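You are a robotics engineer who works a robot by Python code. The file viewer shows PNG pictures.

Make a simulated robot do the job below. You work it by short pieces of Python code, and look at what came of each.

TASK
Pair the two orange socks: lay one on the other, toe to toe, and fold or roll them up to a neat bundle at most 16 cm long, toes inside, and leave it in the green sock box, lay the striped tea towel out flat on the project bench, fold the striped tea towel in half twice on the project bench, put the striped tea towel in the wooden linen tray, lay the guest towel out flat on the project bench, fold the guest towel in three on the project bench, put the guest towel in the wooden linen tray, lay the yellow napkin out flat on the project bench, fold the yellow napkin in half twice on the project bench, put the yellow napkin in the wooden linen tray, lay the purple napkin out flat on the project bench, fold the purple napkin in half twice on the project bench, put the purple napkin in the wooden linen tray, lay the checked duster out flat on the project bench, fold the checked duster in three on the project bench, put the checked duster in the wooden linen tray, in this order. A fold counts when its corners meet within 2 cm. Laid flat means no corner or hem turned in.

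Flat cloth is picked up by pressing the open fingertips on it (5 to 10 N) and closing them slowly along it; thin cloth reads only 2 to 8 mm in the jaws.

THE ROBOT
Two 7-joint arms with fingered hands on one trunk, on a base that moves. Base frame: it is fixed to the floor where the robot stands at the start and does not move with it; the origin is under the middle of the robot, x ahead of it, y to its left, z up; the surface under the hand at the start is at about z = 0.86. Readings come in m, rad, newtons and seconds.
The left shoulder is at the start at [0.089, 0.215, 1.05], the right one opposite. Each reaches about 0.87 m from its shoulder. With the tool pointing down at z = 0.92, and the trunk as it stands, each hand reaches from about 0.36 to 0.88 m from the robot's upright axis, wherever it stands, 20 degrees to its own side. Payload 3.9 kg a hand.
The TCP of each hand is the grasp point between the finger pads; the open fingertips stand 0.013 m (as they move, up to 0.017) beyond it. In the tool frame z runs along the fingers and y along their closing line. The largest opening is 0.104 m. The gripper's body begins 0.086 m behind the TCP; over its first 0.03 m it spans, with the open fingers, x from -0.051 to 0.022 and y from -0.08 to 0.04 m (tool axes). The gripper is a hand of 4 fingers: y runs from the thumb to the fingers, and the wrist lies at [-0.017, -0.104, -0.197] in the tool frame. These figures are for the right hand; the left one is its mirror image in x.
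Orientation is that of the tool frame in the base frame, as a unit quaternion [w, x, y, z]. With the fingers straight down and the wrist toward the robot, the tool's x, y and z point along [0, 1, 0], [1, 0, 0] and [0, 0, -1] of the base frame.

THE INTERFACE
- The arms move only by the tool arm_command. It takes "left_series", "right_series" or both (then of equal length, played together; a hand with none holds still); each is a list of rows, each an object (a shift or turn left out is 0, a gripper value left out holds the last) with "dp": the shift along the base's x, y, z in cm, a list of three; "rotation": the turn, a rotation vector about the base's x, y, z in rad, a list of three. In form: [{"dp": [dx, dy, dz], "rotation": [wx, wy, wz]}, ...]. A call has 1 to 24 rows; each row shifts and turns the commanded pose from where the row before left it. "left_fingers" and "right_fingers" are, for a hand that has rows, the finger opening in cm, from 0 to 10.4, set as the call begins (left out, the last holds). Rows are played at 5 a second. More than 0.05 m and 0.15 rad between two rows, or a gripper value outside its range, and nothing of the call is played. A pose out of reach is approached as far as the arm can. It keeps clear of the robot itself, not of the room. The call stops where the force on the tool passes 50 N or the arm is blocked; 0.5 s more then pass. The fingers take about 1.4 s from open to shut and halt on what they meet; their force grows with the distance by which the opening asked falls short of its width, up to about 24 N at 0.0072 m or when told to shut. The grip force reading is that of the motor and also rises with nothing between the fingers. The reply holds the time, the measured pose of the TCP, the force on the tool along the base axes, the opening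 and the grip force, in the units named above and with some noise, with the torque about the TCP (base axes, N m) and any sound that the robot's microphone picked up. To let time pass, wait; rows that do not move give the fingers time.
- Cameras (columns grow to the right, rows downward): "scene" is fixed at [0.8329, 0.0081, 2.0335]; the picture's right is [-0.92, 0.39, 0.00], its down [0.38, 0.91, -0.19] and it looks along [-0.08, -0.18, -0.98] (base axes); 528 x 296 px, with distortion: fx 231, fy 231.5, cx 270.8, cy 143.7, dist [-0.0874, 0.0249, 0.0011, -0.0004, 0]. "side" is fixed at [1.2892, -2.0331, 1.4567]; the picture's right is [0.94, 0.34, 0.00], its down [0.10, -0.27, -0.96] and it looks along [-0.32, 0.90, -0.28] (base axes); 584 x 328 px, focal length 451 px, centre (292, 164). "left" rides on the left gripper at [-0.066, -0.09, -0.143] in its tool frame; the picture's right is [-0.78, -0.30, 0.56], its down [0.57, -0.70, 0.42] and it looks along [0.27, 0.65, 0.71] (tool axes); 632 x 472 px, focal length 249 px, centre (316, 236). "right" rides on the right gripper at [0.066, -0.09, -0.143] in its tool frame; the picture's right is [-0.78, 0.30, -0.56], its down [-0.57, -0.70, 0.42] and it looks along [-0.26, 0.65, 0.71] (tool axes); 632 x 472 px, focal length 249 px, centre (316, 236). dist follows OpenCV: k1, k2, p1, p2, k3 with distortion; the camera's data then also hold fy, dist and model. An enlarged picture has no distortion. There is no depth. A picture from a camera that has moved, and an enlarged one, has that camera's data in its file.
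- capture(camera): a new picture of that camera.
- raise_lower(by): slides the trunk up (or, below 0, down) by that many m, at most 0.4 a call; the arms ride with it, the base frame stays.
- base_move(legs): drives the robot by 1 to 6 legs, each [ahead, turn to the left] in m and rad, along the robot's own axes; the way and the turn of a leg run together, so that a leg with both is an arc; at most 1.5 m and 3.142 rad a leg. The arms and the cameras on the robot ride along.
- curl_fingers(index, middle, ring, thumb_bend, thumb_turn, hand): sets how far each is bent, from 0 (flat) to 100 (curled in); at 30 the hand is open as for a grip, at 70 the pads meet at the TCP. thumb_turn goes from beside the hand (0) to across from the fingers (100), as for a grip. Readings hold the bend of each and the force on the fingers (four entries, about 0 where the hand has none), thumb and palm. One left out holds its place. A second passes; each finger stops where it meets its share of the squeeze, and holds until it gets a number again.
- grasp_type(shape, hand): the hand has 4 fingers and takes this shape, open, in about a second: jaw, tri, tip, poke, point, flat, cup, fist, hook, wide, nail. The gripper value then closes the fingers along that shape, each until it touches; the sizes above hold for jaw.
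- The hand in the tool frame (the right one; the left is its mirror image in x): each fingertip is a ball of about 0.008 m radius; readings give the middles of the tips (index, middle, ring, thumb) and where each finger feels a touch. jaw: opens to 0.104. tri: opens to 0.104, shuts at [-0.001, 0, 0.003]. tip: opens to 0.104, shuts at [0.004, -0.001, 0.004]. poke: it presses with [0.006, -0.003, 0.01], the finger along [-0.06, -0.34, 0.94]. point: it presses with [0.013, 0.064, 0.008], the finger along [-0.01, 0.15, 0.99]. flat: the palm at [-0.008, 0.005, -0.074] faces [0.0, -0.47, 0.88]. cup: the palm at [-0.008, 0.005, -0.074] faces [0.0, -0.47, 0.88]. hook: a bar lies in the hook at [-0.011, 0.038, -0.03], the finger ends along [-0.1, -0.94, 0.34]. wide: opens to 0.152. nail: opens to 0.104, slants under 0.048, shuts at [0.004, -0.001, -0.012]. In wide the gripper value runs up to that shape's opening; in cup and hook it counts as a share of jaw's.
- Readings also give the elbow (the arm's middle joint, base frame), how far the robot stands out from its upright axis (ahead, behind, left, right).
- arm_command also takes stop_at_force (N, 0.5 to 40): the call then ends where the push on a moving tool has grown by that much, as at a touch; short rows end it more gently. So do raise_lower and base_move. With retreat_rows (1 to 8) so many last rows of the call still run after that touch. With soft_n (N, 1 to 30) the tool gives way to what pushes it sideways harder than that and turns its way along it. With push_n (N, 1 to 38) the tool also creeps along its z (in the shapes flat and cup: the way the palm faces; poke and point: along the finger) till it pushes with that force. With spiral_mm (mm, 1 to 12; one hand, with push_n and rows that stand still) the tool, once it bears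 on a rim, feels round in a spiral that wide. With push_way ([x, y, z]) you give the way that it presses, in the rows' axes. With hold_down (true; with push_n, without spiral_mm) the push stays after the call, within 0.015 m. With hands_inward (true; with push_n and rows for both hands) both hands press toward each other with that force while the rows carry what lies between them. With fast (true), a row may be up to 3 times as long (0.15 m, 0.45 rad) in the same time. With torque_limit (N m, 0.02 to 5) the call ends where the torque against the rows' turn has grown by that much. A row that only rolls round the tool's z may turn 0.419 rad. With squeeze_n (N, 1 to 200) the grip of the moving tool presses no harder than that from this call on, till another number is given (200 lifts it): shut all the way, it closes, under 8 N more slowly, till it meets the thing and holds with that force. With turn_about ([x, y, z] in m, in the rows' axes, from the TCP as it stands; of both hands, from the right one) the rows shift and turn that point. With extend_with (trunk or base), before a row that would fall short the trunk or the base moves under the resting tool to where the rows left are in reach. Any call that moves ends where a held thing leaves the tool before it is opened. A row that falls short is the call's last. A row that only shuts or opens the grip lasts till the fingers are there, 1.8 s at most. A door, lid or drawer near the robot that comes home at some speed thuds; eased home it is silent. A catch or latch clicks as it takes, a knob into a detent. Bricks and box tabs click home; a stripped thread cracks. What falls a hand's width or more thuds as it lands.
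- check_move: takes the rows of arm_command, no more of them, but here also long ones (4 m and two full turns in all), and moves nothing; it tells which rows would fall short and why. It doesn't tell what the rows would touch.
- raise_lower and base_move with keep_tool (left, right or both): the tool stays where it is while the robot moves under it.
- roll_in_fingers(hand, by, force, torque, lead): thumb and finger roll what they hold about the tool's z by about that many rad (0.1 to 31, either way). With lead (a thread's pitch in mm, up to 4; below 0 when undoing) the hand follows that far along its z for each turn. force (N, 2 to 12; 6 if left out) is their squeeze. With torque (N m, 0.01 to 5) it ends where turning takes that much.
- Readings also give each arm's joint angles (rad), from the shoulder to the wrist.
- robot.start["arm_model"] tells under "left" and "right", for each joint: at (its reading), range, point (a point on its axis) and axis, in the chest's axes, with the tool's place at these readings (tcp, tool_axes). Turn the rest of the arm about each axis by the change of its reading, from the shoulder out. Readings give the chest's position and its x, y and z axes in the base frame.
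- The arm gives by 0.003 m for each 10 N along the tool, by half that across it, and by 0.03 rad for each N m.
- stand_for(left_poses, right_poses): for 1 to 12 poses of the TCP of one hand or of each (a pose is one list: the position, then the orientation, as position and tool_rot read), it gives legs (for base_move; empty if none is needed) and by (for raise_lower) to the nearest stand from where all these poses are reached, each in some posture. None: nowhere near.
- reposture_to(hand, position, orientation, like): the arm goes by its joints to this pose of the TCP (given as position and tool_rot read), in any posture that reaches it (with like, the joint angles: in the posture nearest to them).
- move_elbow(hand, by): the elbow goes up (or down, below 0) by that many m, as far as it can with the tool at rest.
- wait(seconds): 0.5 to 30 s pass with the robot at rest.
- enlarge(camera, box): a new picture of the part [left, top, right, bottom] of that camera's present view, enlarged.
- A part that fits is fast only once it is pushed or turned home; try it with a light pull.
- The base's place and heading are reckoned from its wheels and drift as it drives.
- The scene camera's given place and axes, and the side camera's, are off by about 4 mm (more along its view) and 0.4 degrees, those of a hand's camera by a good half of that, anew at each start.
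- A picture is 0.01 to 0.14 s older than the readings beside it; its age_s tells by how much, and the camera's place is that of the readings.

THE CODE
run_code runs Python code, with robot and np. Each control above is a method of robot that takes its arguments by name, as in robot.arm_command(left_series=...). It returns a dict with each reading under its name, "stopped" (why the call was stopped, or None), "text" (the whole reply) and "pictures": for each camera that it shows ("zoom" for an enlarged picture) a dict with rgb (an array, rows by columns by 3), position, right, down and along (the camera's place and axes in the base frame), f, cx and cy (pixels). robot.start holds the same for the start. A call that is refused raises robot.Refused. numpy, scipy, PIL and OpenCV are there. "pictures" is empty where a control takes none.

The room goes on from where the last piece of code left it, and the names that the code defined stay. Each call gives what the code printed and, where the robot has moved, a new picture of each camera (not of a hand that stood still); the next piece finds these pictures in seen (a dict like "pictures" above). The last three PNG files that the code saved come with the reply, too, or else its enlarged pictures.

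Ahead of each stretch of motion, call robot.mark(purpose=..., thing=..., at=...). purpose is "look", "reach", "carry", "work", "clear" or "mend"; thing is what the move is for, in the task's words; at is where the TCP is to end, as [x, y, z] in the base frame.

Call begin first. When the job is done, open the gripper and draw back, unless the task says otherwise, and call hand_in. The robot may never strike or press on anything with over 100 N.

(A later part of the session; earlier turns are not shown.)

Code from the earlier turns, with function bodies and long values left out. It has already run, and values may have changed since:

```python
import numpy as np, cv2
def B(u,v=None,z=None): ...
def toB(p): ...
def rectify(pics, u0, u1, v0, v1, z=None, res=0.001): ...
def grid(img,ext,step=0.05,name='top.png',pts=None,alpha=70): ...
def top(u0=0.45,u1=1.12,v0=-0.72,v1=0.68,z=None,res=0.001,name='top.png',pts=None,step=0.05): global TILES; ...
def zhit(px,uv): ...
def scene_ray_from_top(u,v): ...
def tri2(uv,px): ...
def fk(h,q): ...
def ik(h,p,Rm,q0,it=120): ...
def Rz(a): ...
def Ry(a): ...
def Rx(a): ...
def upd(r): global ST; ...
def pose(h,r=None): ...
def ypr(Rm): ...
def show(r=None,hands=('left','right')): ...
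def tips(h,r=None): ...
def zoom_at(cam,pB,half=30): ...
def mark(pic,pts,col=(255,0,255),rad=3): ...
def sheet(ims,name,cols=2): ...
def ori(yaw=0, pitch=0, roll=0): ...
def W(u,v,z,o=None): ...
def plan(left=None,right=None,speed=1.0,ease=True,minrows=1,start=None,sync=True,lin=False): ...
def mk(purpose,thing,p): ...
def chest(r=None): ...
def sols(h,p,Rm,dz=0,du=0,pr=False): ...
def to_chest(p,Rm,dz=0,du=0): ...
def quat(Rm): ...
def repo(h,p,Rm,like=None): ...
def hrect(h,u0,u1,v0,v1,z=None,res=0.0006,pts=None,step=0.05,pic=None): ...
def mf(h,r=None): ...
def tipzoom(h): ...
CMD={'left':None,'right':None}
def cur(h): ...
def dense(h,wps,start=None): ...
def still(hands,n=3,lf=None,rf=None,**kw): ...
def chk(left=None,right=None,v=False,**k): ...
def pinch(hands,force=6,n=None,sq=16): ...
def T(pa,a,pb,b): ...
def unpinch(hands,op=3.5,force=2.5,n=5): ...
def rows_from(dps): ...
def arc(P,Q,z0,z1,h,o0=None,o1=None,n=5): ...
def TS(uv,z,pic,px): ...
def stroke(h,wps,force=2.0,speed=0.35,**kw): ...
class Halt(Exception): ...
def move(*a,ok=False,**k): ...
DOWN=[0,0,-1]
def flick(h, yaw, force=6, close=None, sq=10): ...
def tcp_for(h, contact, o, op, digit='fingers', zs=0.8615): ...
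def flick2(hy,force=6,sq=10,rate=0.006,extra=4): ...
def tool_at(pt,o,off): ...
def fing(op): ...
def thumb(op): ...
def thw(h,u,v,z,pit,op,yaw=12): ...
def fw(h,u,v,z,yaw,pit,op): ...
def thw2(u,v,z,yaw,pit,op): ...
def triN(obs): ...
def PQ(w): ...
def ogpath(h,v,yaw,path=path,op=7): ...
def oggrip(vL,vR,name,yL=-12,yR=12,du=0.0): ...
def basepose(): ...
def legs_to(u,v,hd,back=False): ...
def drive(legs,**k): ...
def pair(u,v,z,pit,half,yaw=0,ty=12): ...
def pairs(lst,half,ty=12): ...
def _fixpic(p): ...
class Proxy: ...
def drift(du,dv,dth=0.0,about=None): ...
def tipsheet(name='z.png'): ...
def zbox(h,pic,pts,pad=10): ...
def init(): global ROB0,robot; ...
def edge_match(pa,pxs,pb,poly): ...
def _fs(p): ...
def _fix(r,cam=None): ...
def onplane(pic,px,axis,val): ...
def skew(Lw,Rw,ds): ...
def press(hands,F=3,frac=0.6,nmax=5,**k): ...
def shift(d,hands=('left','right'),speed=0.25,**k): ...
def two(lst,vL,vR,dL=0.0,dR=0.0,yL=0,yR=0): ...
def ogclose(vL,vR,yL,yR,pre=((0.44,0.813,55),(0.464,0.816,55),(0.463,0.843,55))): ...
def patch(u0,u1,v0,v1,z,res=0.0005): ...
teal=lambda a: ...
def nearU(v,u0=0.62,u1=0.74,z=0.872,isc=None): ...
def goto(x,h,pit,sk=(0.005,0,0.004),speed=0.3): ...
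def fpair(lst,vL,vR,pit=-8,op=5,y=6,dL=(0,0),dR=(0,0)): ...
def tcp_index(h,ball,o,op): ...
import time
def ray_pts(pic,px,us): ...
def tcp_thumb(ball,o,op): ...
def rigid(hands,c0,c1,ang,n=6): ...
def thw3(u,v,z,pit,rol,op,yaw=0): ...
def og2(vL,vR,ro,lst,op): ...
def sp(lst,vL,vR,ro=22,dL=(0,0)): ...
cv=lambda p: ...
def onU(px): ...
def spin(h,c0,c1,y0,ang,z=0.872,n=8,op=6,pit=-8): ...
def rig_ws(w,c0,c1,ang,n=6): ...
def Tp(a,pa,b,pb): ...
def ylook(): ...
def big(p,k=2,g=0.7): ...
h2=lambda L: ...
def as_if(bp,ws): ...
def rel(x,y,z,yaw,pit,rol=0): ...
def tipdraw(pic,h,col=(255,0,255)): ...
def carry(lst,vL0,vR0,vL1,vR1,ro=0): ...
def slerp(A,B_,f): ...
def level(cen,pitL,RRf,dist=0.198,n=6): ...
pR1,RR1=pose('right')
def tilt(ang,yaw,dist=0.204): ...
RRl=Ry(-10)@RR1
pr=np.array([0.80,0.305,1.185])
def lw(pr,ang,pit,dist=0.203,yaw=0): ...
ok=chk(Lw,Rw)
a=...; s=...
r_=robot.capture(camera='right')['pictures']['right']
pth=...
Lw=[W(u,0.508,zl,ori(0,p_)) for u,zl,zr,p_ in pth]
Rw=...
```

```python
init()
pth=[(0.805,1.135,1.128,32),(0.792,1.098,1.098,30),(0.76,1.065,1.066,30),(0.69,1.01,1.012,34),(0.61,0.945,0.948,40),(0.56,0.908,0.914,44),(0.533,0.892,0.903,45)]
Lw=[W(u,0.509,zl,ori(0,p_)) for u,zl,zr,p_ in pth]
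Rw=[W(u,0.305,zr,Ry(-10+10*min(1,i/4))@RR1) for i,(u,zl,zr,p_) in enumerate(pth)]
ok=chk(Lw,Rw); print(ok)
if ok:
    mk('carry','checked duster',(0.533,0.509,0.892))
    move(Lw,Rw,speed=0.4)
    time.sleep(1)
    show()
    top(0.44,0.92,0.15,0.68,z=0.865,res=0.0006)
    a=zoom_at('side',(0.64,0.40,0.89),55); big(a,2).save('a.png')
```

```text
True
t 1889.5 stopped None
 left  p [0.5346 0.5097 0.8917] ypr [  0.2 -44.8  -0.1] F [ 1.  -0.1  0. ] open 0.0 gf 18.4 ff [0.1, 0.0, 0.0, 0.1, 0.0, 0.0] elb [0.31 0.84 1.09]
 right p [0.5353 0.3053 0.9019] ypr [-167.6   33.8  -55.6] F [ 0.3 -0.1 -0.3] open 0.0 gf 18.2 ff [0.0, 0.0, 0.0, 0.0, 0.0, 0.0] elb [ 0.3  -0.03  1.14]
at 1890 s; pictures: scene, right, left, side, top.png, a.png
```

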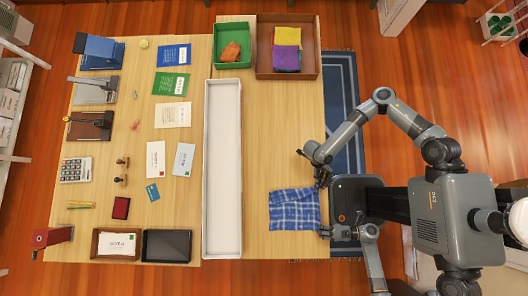

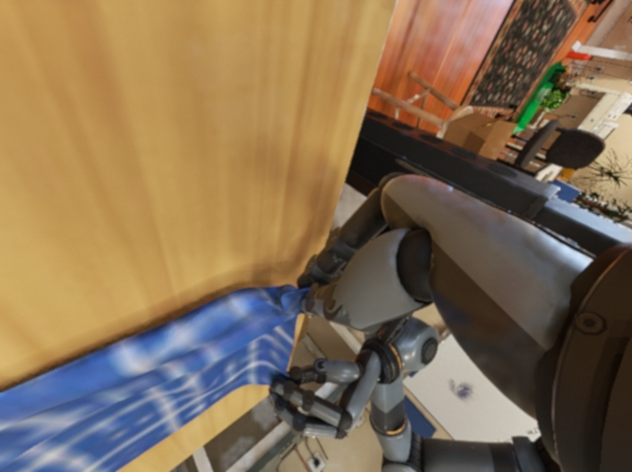

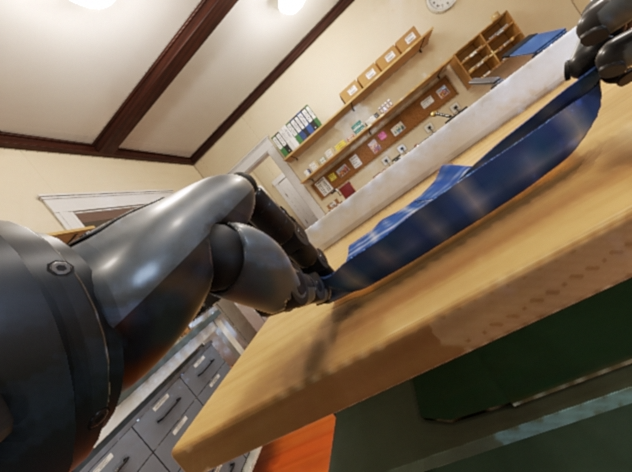

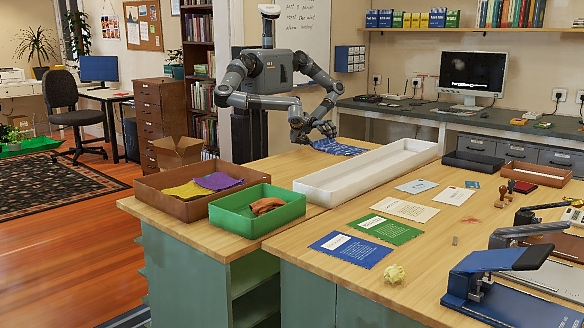

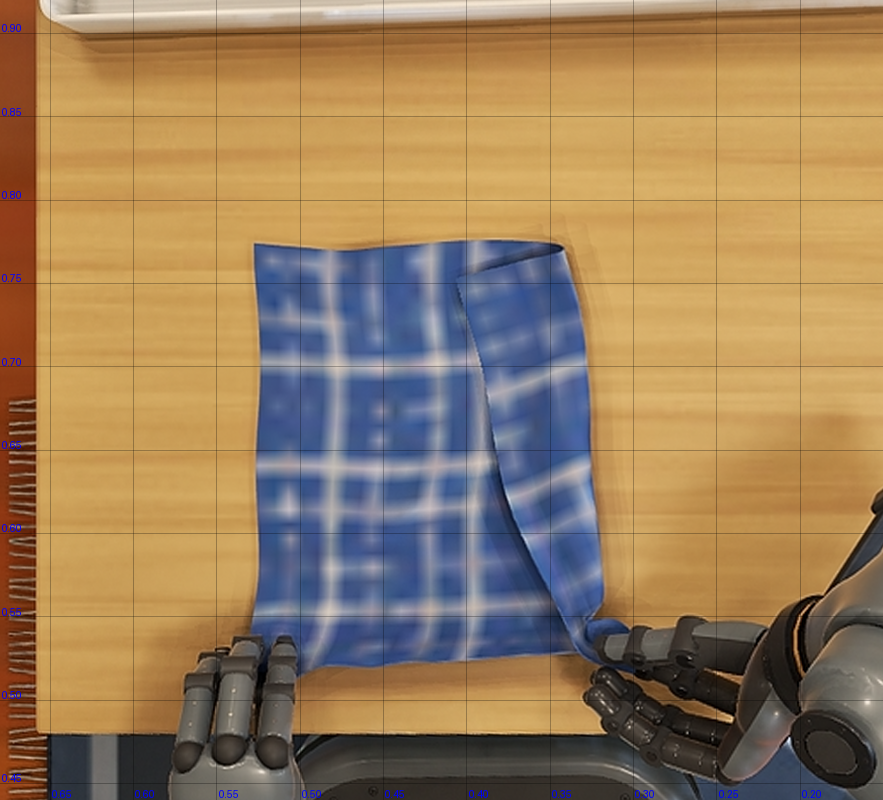

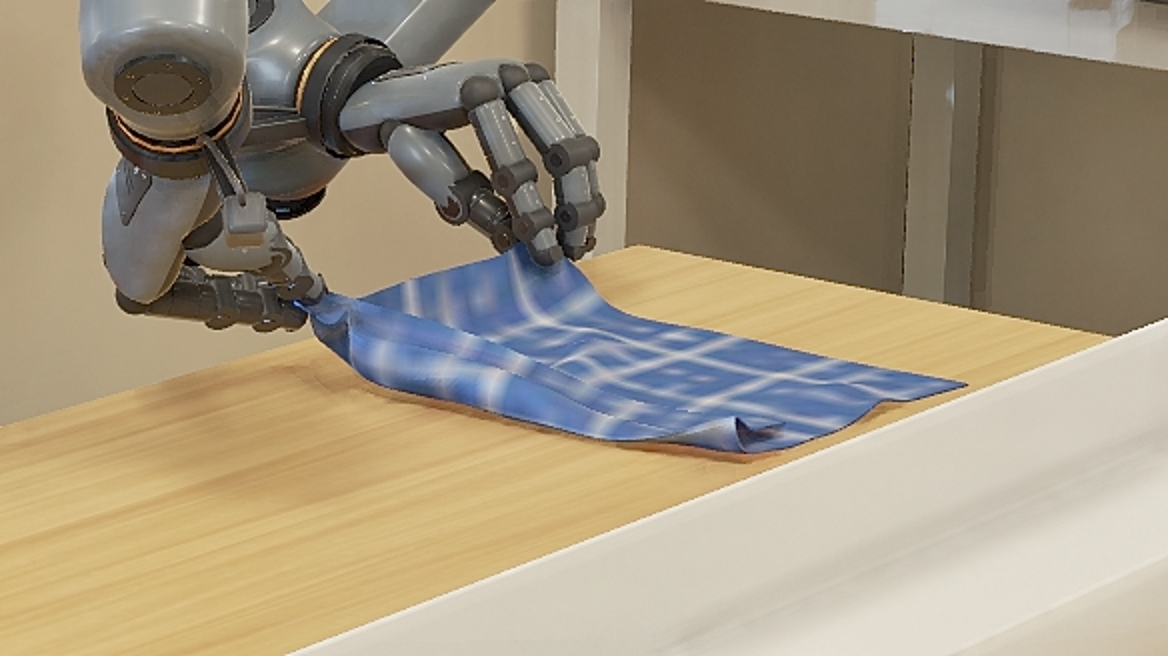

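```python
init()
pr,Rr=pose('right')
mk('clear','checked duster',(0.49,0.509,0.94))
still(['left','right'],3,lf=2.8,rf=2.6)
Lw=[W(0.51,0.509,0.892,ori(0,45)),W(0.492,0.509,0.902,ori(0,41)),W(0.487,0.509,0.94,ori(-5,25)),W(0.50,0.52,0.97,ori(-15,10))]
Rw=[W(pr[0]-0.004,0.28,0.904,Rr),W(pr[0]-0.008,0.255,0.915,Rr),W(pr[0]-0.005,0.235,0.95,slerp(Rr,ori(-100,10,20),0.25)),W(pr[0]+0.01,0.22,0.985,slerp(Rr,ori(-100,10,20),0.55))]
ok=chk(Lw,Rw); print(ok)
if ok:
    move(Lw,Rw,speed=0.5)
    time.sleep(1.5)
    show()
    top(0.44,0.92,0.15,0.68,z=0.865,res=0.0006)
    a=zoom_at('side',(0.64,0.40,0.89),55); big(a,2).save('a.png')
```

```text
True
t 1894.8 stopped None
 left  p [0.5019 0.5199 0.9689] ypr [-14.6 -10.1  -0.1] F [0.9 0.3 0.2] open 0.0275 gf 0.1 ff [0.0, 0.0, 0.0, 0.1, 0.0, 0.0] elb [0.15 0.8  1.01]
 right p [0.5447 0.2184 0.9869] ypr [-120.3   20.    -4.6] F [-0.2  0.5  0. ] open 0.0254 gf 0.2 ff [0.0, 0.0, 0.0, 0.1, 0.0, 0.0] elb [0.38 0.13 1.48]
at 1895 s; pictures: scene, right, left, side, top.png, a.png
```

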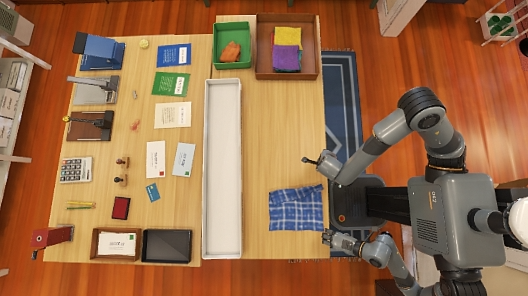

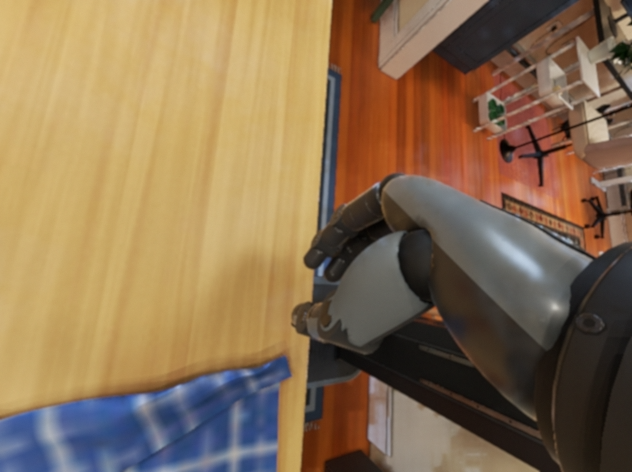

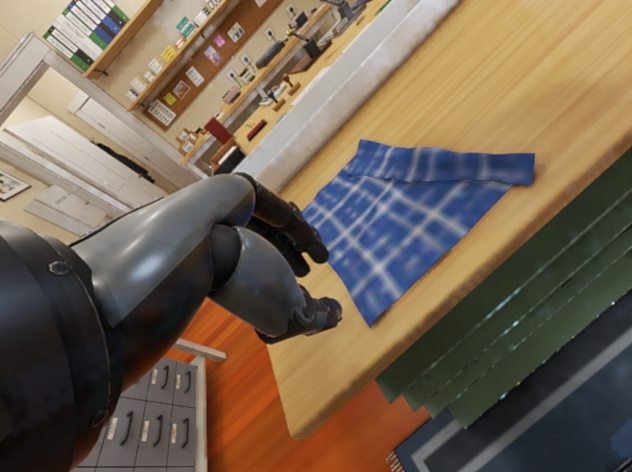

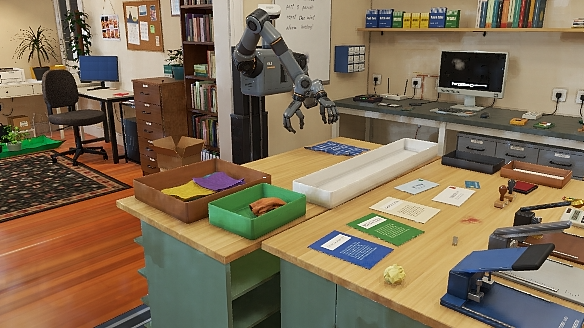

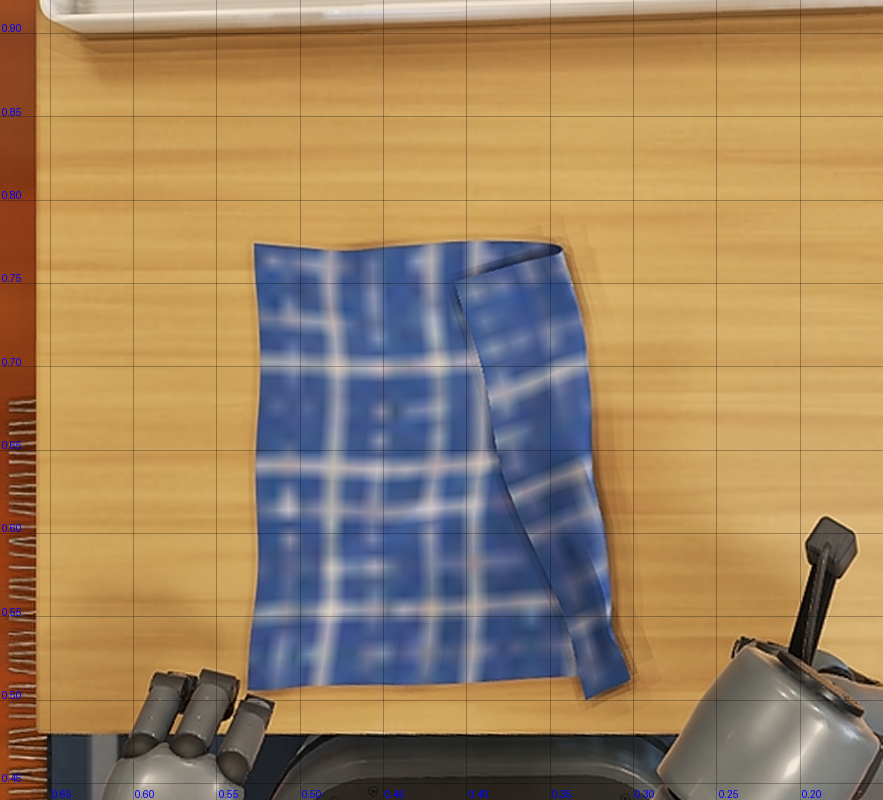

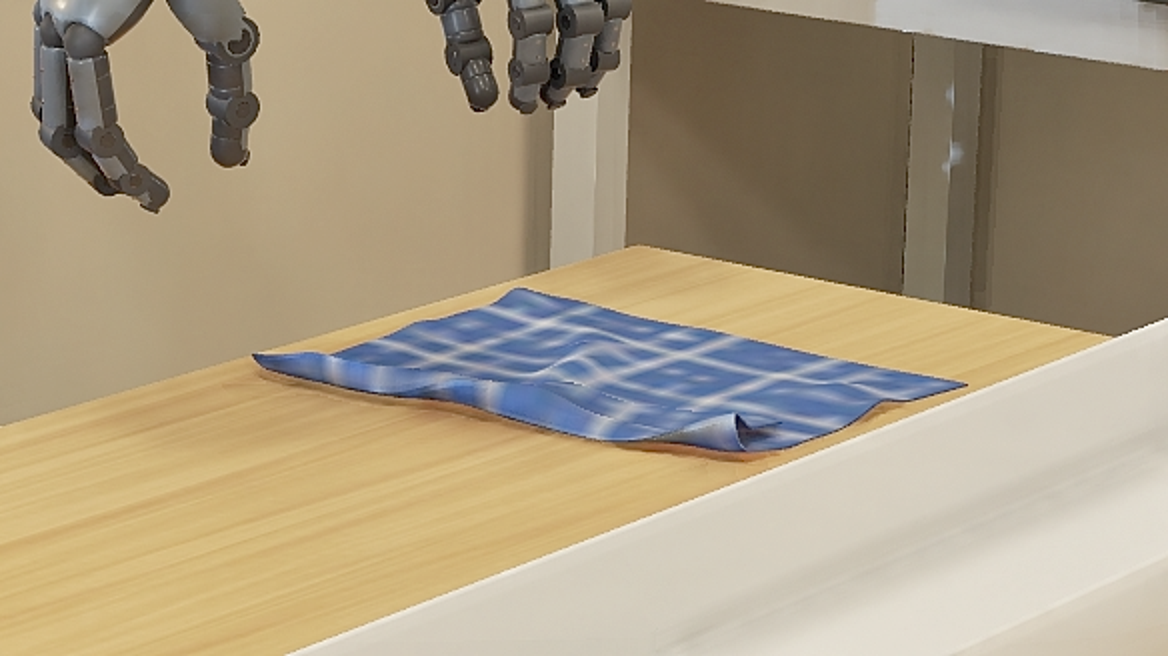

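```python
init()
pr,Rr=pose('right')
uS=0.722
Rt=fw('right',uS,0.388,0.880,72,-8,4); Rh=fw('right',uS,0.386,0.92,72,-8,4)
Lt=fw('left',0.70,0.495,0.874,-45,-8,4); Lh=fw('left',0.695,0.497,0.915,-45,-8,4)
Rw=[W(0.60,0.23,1.0,ori(-70,10,5)),W(0.65,0.26,0.99,ori(-15,0,0)),W(0.69,0.32,0.96,ori(40,-5,0)),Rh,Rt]
pl,Rl=pose('left')
Lw=[W(0.55,0.52,0.975,ori(-22,5)),W(0.60,0.52,0.97,ori(-30,0)),W(0.65,0.52,0.95,ori(-38,-5)),Lh,Lt]
ok=chk(Lw,Rw); print(ok)
if ok:
    mk('mend','checked duster',Rt[0])
    move(Lw,Rw,speed=0.6,lf=4,rf=4)
    show(); print(tips('right')); print(tips('left'))
    top(0.44,0.92,0.15,0.68,z=0.865,res=0.0006)
    r_=zoom_at('right',(uS,0.385,0.87),130); big(r_,2).save('r.png')
```

```text
True
t 1905.1 stopped None
 left  p [0.6784 0.513  0.8814] ypr [-45.1   7.8   0. ] F [-0.6  0.2  0.4] open 0.0385 gf 0.2 ff [0.1, 0.0, 0.1, 0.0, 0.0, 0.0] elb [0.34 0.76 1.05]
 right p [0.7118 0.3616 0.8873] ypr [71.8  8.  -0.2] F [0.4 0.4 0.5] open 0.0383 gf 0.1 ff [0.1, 0.0, 0.0, 0.1, 0.0, 0.0] elb [0.46 0.11 1.27]
[[0.71191205 0.38907681 0.87954687]
 [0.73092664 0.38447283 0.87928527]
 [0.75031409 0.37848642 0.88343614]
 [0.7022216  0.33509025 0.88903829]]
[[0.69061685 0.48820616 0.87375788]
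 [0.70530545 0.50194244 0.87337086]
 [0.72027171 0.51624819 0.87735288]
 [0.6591135  0.53279554 0.88247027]]
at 1905 s; pictures: scene, right, left, side, top.png, r.png
```

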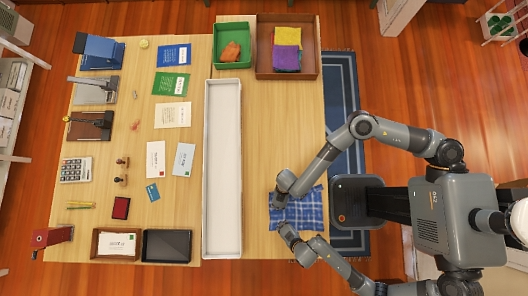

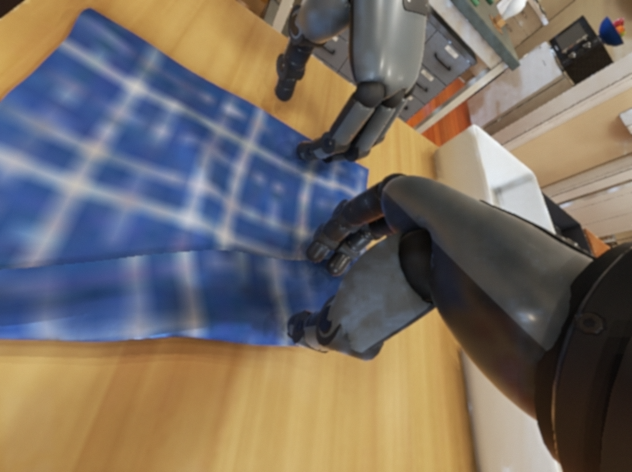

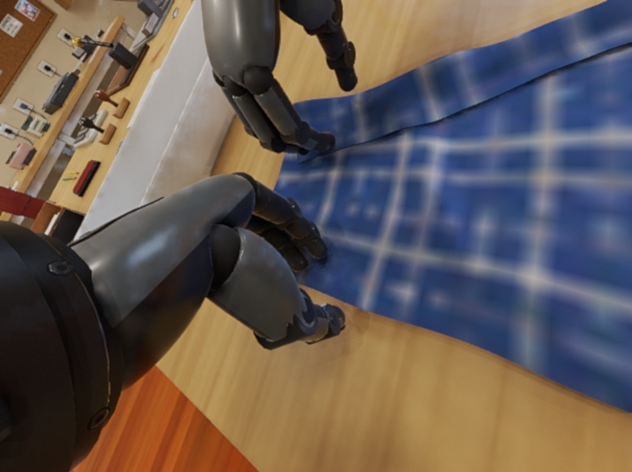

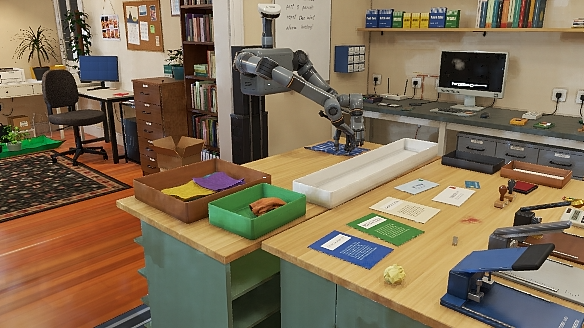

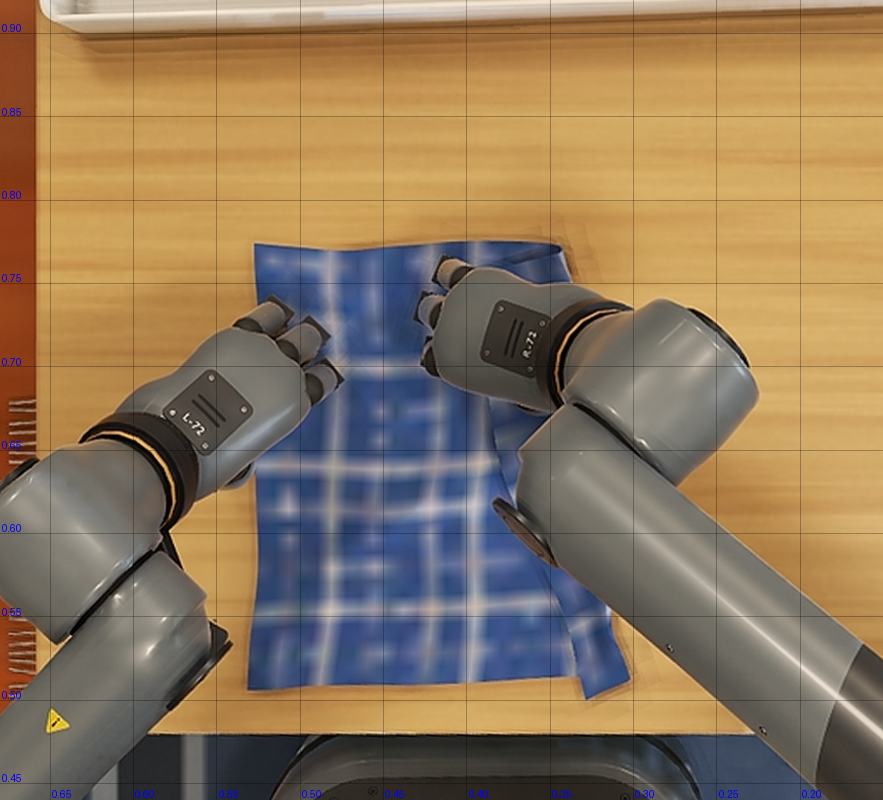

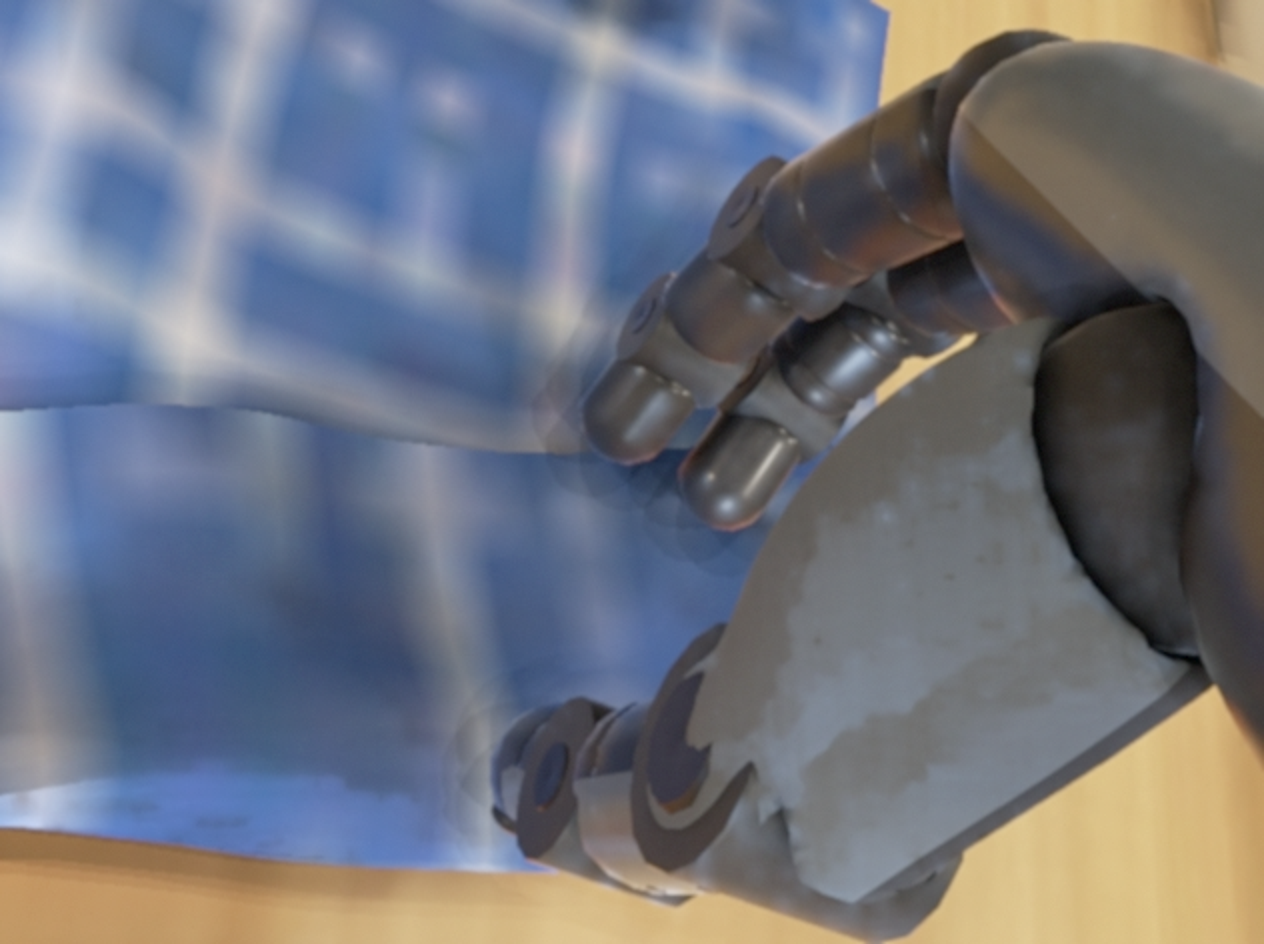

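```python
init()
mk('mend','checked duster',(0.725,0.27,0.88))
press(['left'],7,hold_down=True)
shift((0.0,-0.003,-0.006),['right'])
press(['right'],2)
shift((0.010,-0.078,0),['right'],speed=0.25,push_n=2,push_way=DOWN)
show(); print(tips('right'))
r_=zoom_at('right',pose('right')[0],170); big(r_,2).save('r.png')
l_=zoom_at('left',(0.70,0.33,0.87),130); big(l_,2).save('l.png')
a=zoom_at('side',(0.66,0.35,0.89),45); big(a,2).save('a.png')
```

```text
press [([0.6792, 0.5135, 0.878], 6.6)]
press [([0.711, 0.3594, 0.8777], 2.9)]
t 1913.2 stopped None
 left  p [0.6792 0.513  0.8773] ypr [-45.1   7.4   0. ] F [ 0.5 -1.5  4.2] open 0.0414 gf 0.1 ff [0.0, 0.0, 0.0, 0.0, 0.1, 0.0] elb [0.34 0.76 1.05]
 right p [0.7231 0.2812 0.8782] ypr [71.7  7.8  0. ] F [-0.6  1.2  1.5] open 0.0397 gf 0.0 ff [0.0, 0.0, 0.0, 0.0, 0.0, 0.1] elb [0.44 0.07 1.25]
[[0.72303748 0.3088679  0.87075256]
 [0.742318   0.30410499 0.87023647]
 [0.76170114 0.29806186 0.87432477]
 [0.71352908 0.25474465 0.87985389]]
at 1913 s; pictures: scene, right, left, side, r.png, l.png, a.png
```

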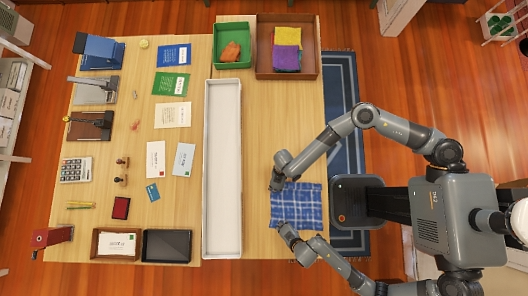

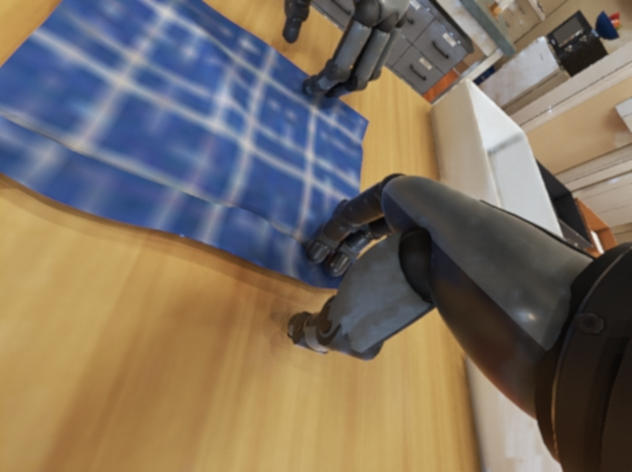

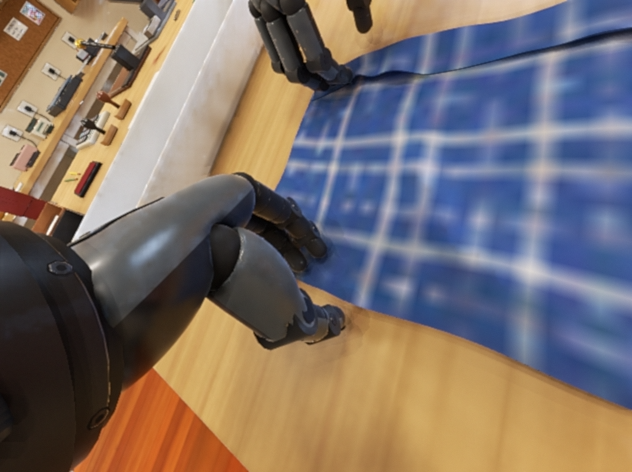

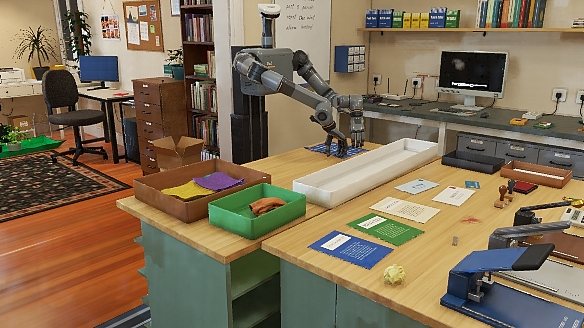

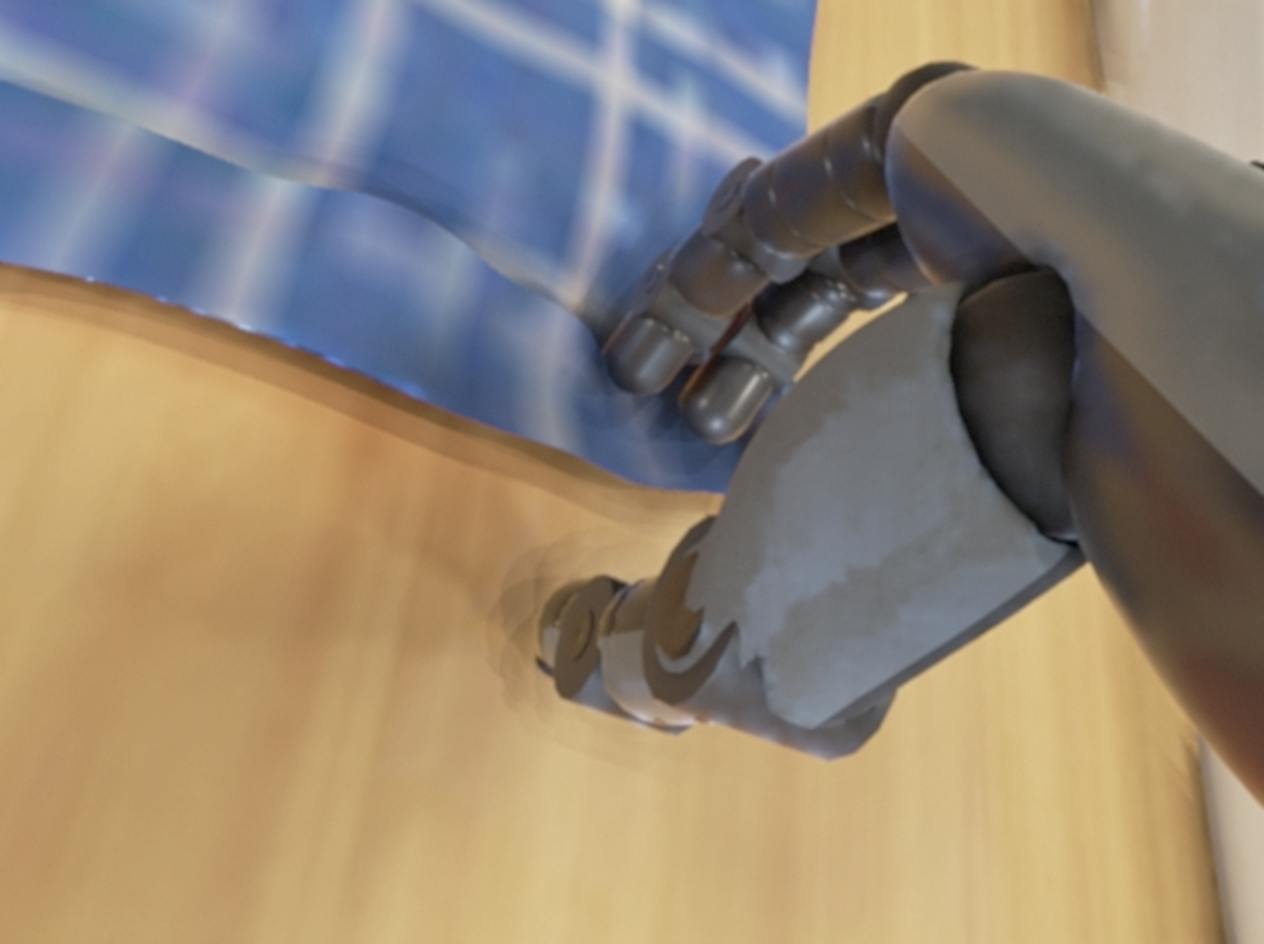

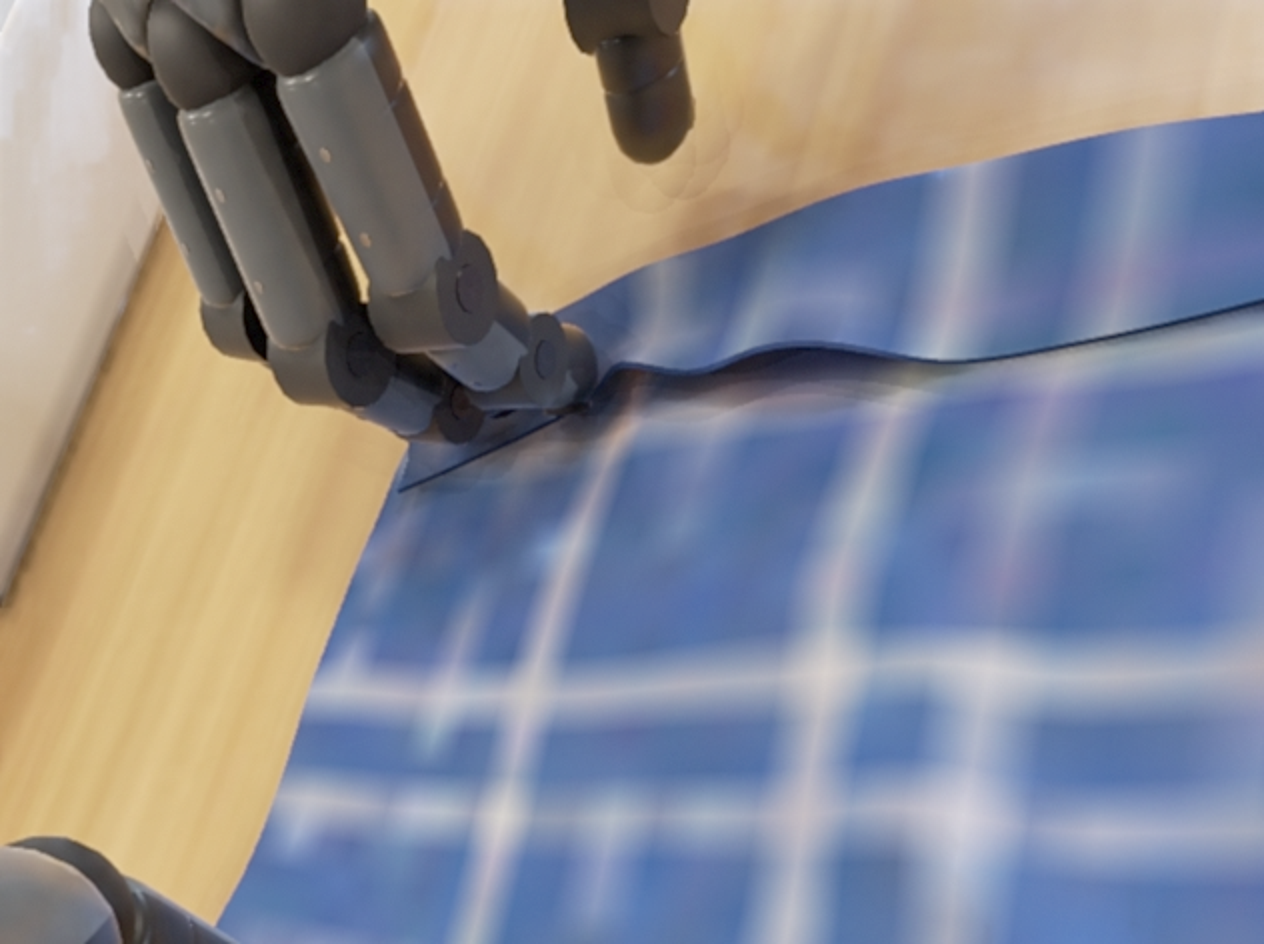

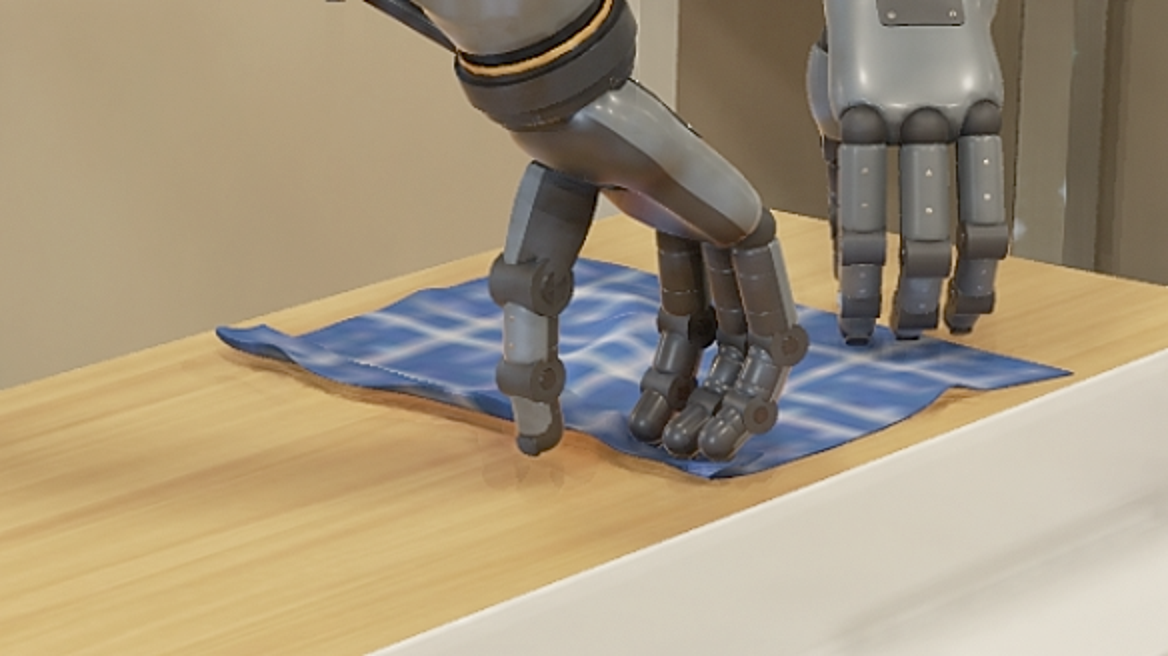

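```python
init()
top(0.44,0.92,0.15,0.68,z=0.865,res=0.0006)
```

```text
at 1913 s; pictures: top.png
```

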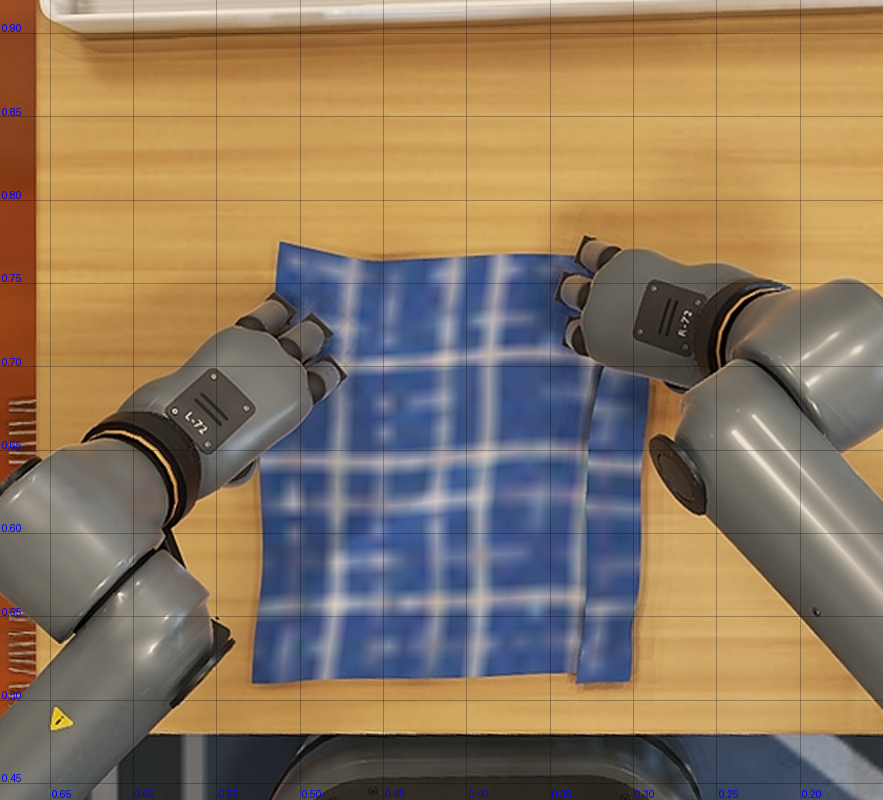

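```python
init()
CMD['left']=CMD['right']=None
pl,Rl=pose('left'); pr,Rr=pose('right')
Lw=[W(pl[0],pl[1],pl[2]+0.02,Rl),fw('left',0.62,0.46,0.905,-15,-11,4),fw('left',0.557,0.43,0.892,12,-13,4),fw('left',0.555,0.428,0.873,12,-13,4)]
Rw=[W(pr[0],pr[1]-0.002,pr[2]+0.02,Rr),fw('right',0.73,0.36,0.905,72,-11,4),fw('right',0.725,0.412,0.892,72,-13,4),fw('right',0.725,0.415,0.873,72,-13,4)]
ok=chk(Lw,Rw); print(ok)
if ok:
    mk('mend','checked duster',Rw[-1][0])
    move(Lw,Rw,speed=0.5)
    press(['left','right'],3.5)
    L,R_=rigid(['left','right'],(0.64,0.4215),(0.625,0.42),-86,n=6)
    print(chk(L,R_))
    top(0.40,0.88,0.15,0.68,z=0.865,res=0.0006)
```

```text
True
press [([0.5275, 0.4244, 0.88], 3.6), ([0.7168, 0.3887, 0.88], 2.7)]
True
at 1919 s; pictures: scene, right, left, side, top.png
```

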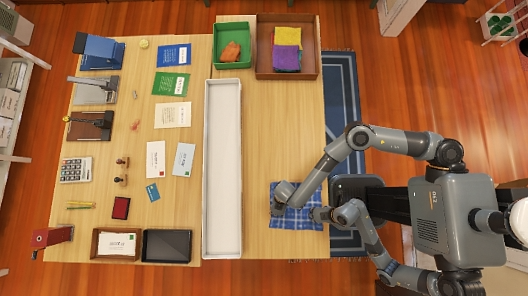

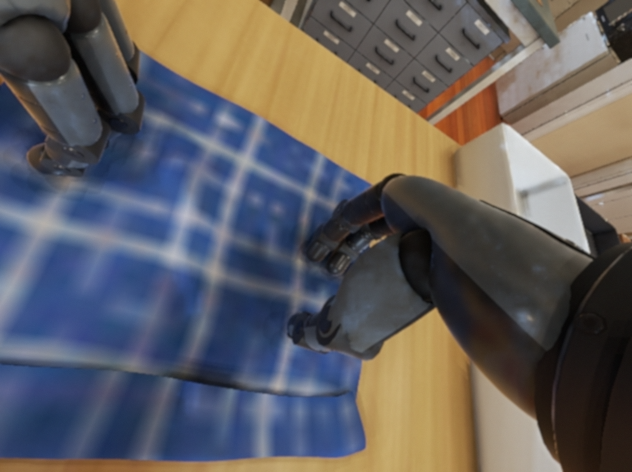

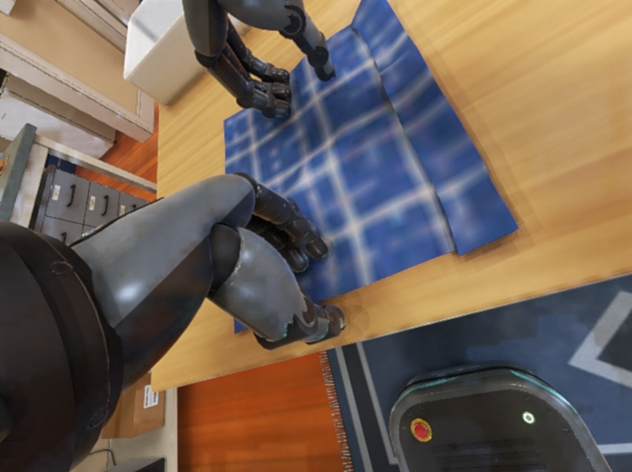

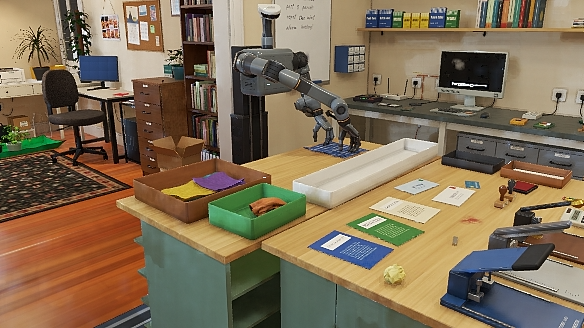

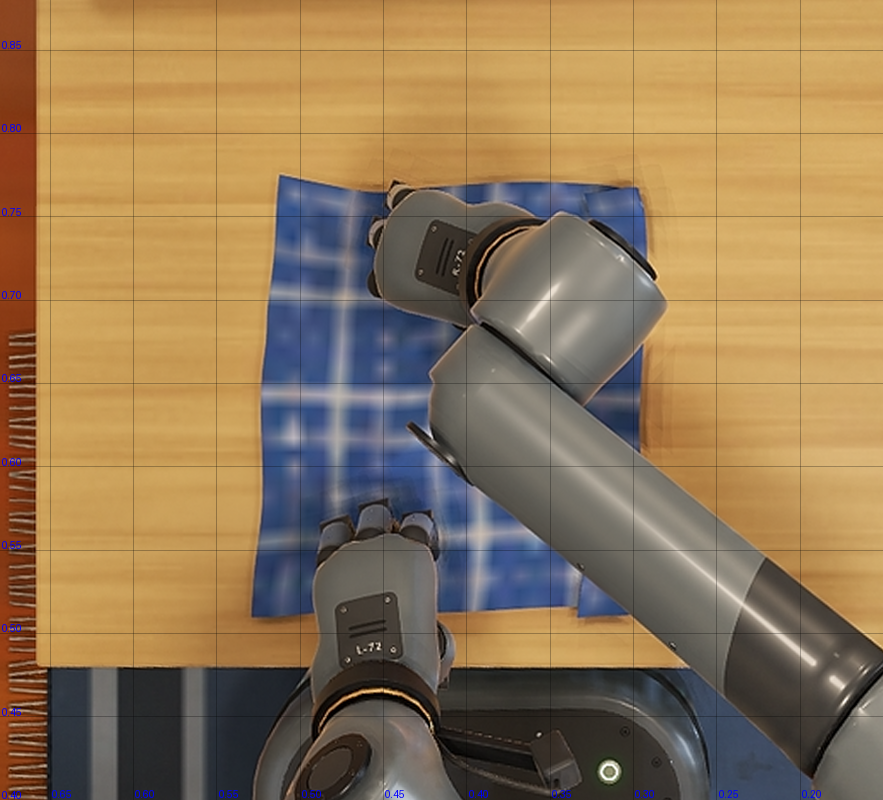

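```python
init()
L,R_=rigid(['left','right'],(0.64,0.4215),(0.615,0.42),-88,n=6)
L+=[W(*(L[-1][0]+[-0.082,0,0]),L[-1][1])]; R_+=[W(*(R_[-1][0]+[-0.082,0,0]),R_[-1][1])]
ok=chk(L,R_); print(ok)
if ok:
    move(L,R_,speed=0.4,push_n=3.5,push_way=DOWN)
    time.sleep(1.5)
    CMD['left']=CMD['right']=None
    show(); print(tips('left'),tips('right'))
    top(0.36,0.84,0.15,0.68,z=0.865,res=0.0006)
    a=zoom_at('side',(0.50,0.40,0.87),45); big(a,2).save('a.png')
```

```text
True
t 1927.8 stopped None
 left  p [0.5328 0.531  0.8791] ypr [-75.9  13.5   0.2] F [1.3 0.1 3. ] open 0.0399 gf 0.0 ff [0.0, 0.1, 0.1, 0.1, 0.0, 0.0] elb [0.28 0.83 1.06]
 right p [0.5044 0.3416 0.8791] ypr [-15.5  13.    0.4] F [ 1.1 -0.2  4.5] open 0.0395 gf 0.0 ff [0.0, 0.0, 0.0, 0.0, 0.0, 0.0] elb [0.42 0.03 1.26]
[[0.53045322 0.50361565 0.8683917 ]
 [0.5499538  0.50847811 0.86898629]
 [0.57029153 0.5128283  0.87250094]
 [0.52624973 0.55926239 0.88307473]] [[0.53129959 0.3438018  0.86892284]
 [0.5273826  0.32382045 0.86861798]
 [0.52261011 0.30404776 0.87251724]
 [0.47772113 0.3498417  0.88325945]]
at 1931 s; pictures: scene, right, left, side, top.png, a.png
```

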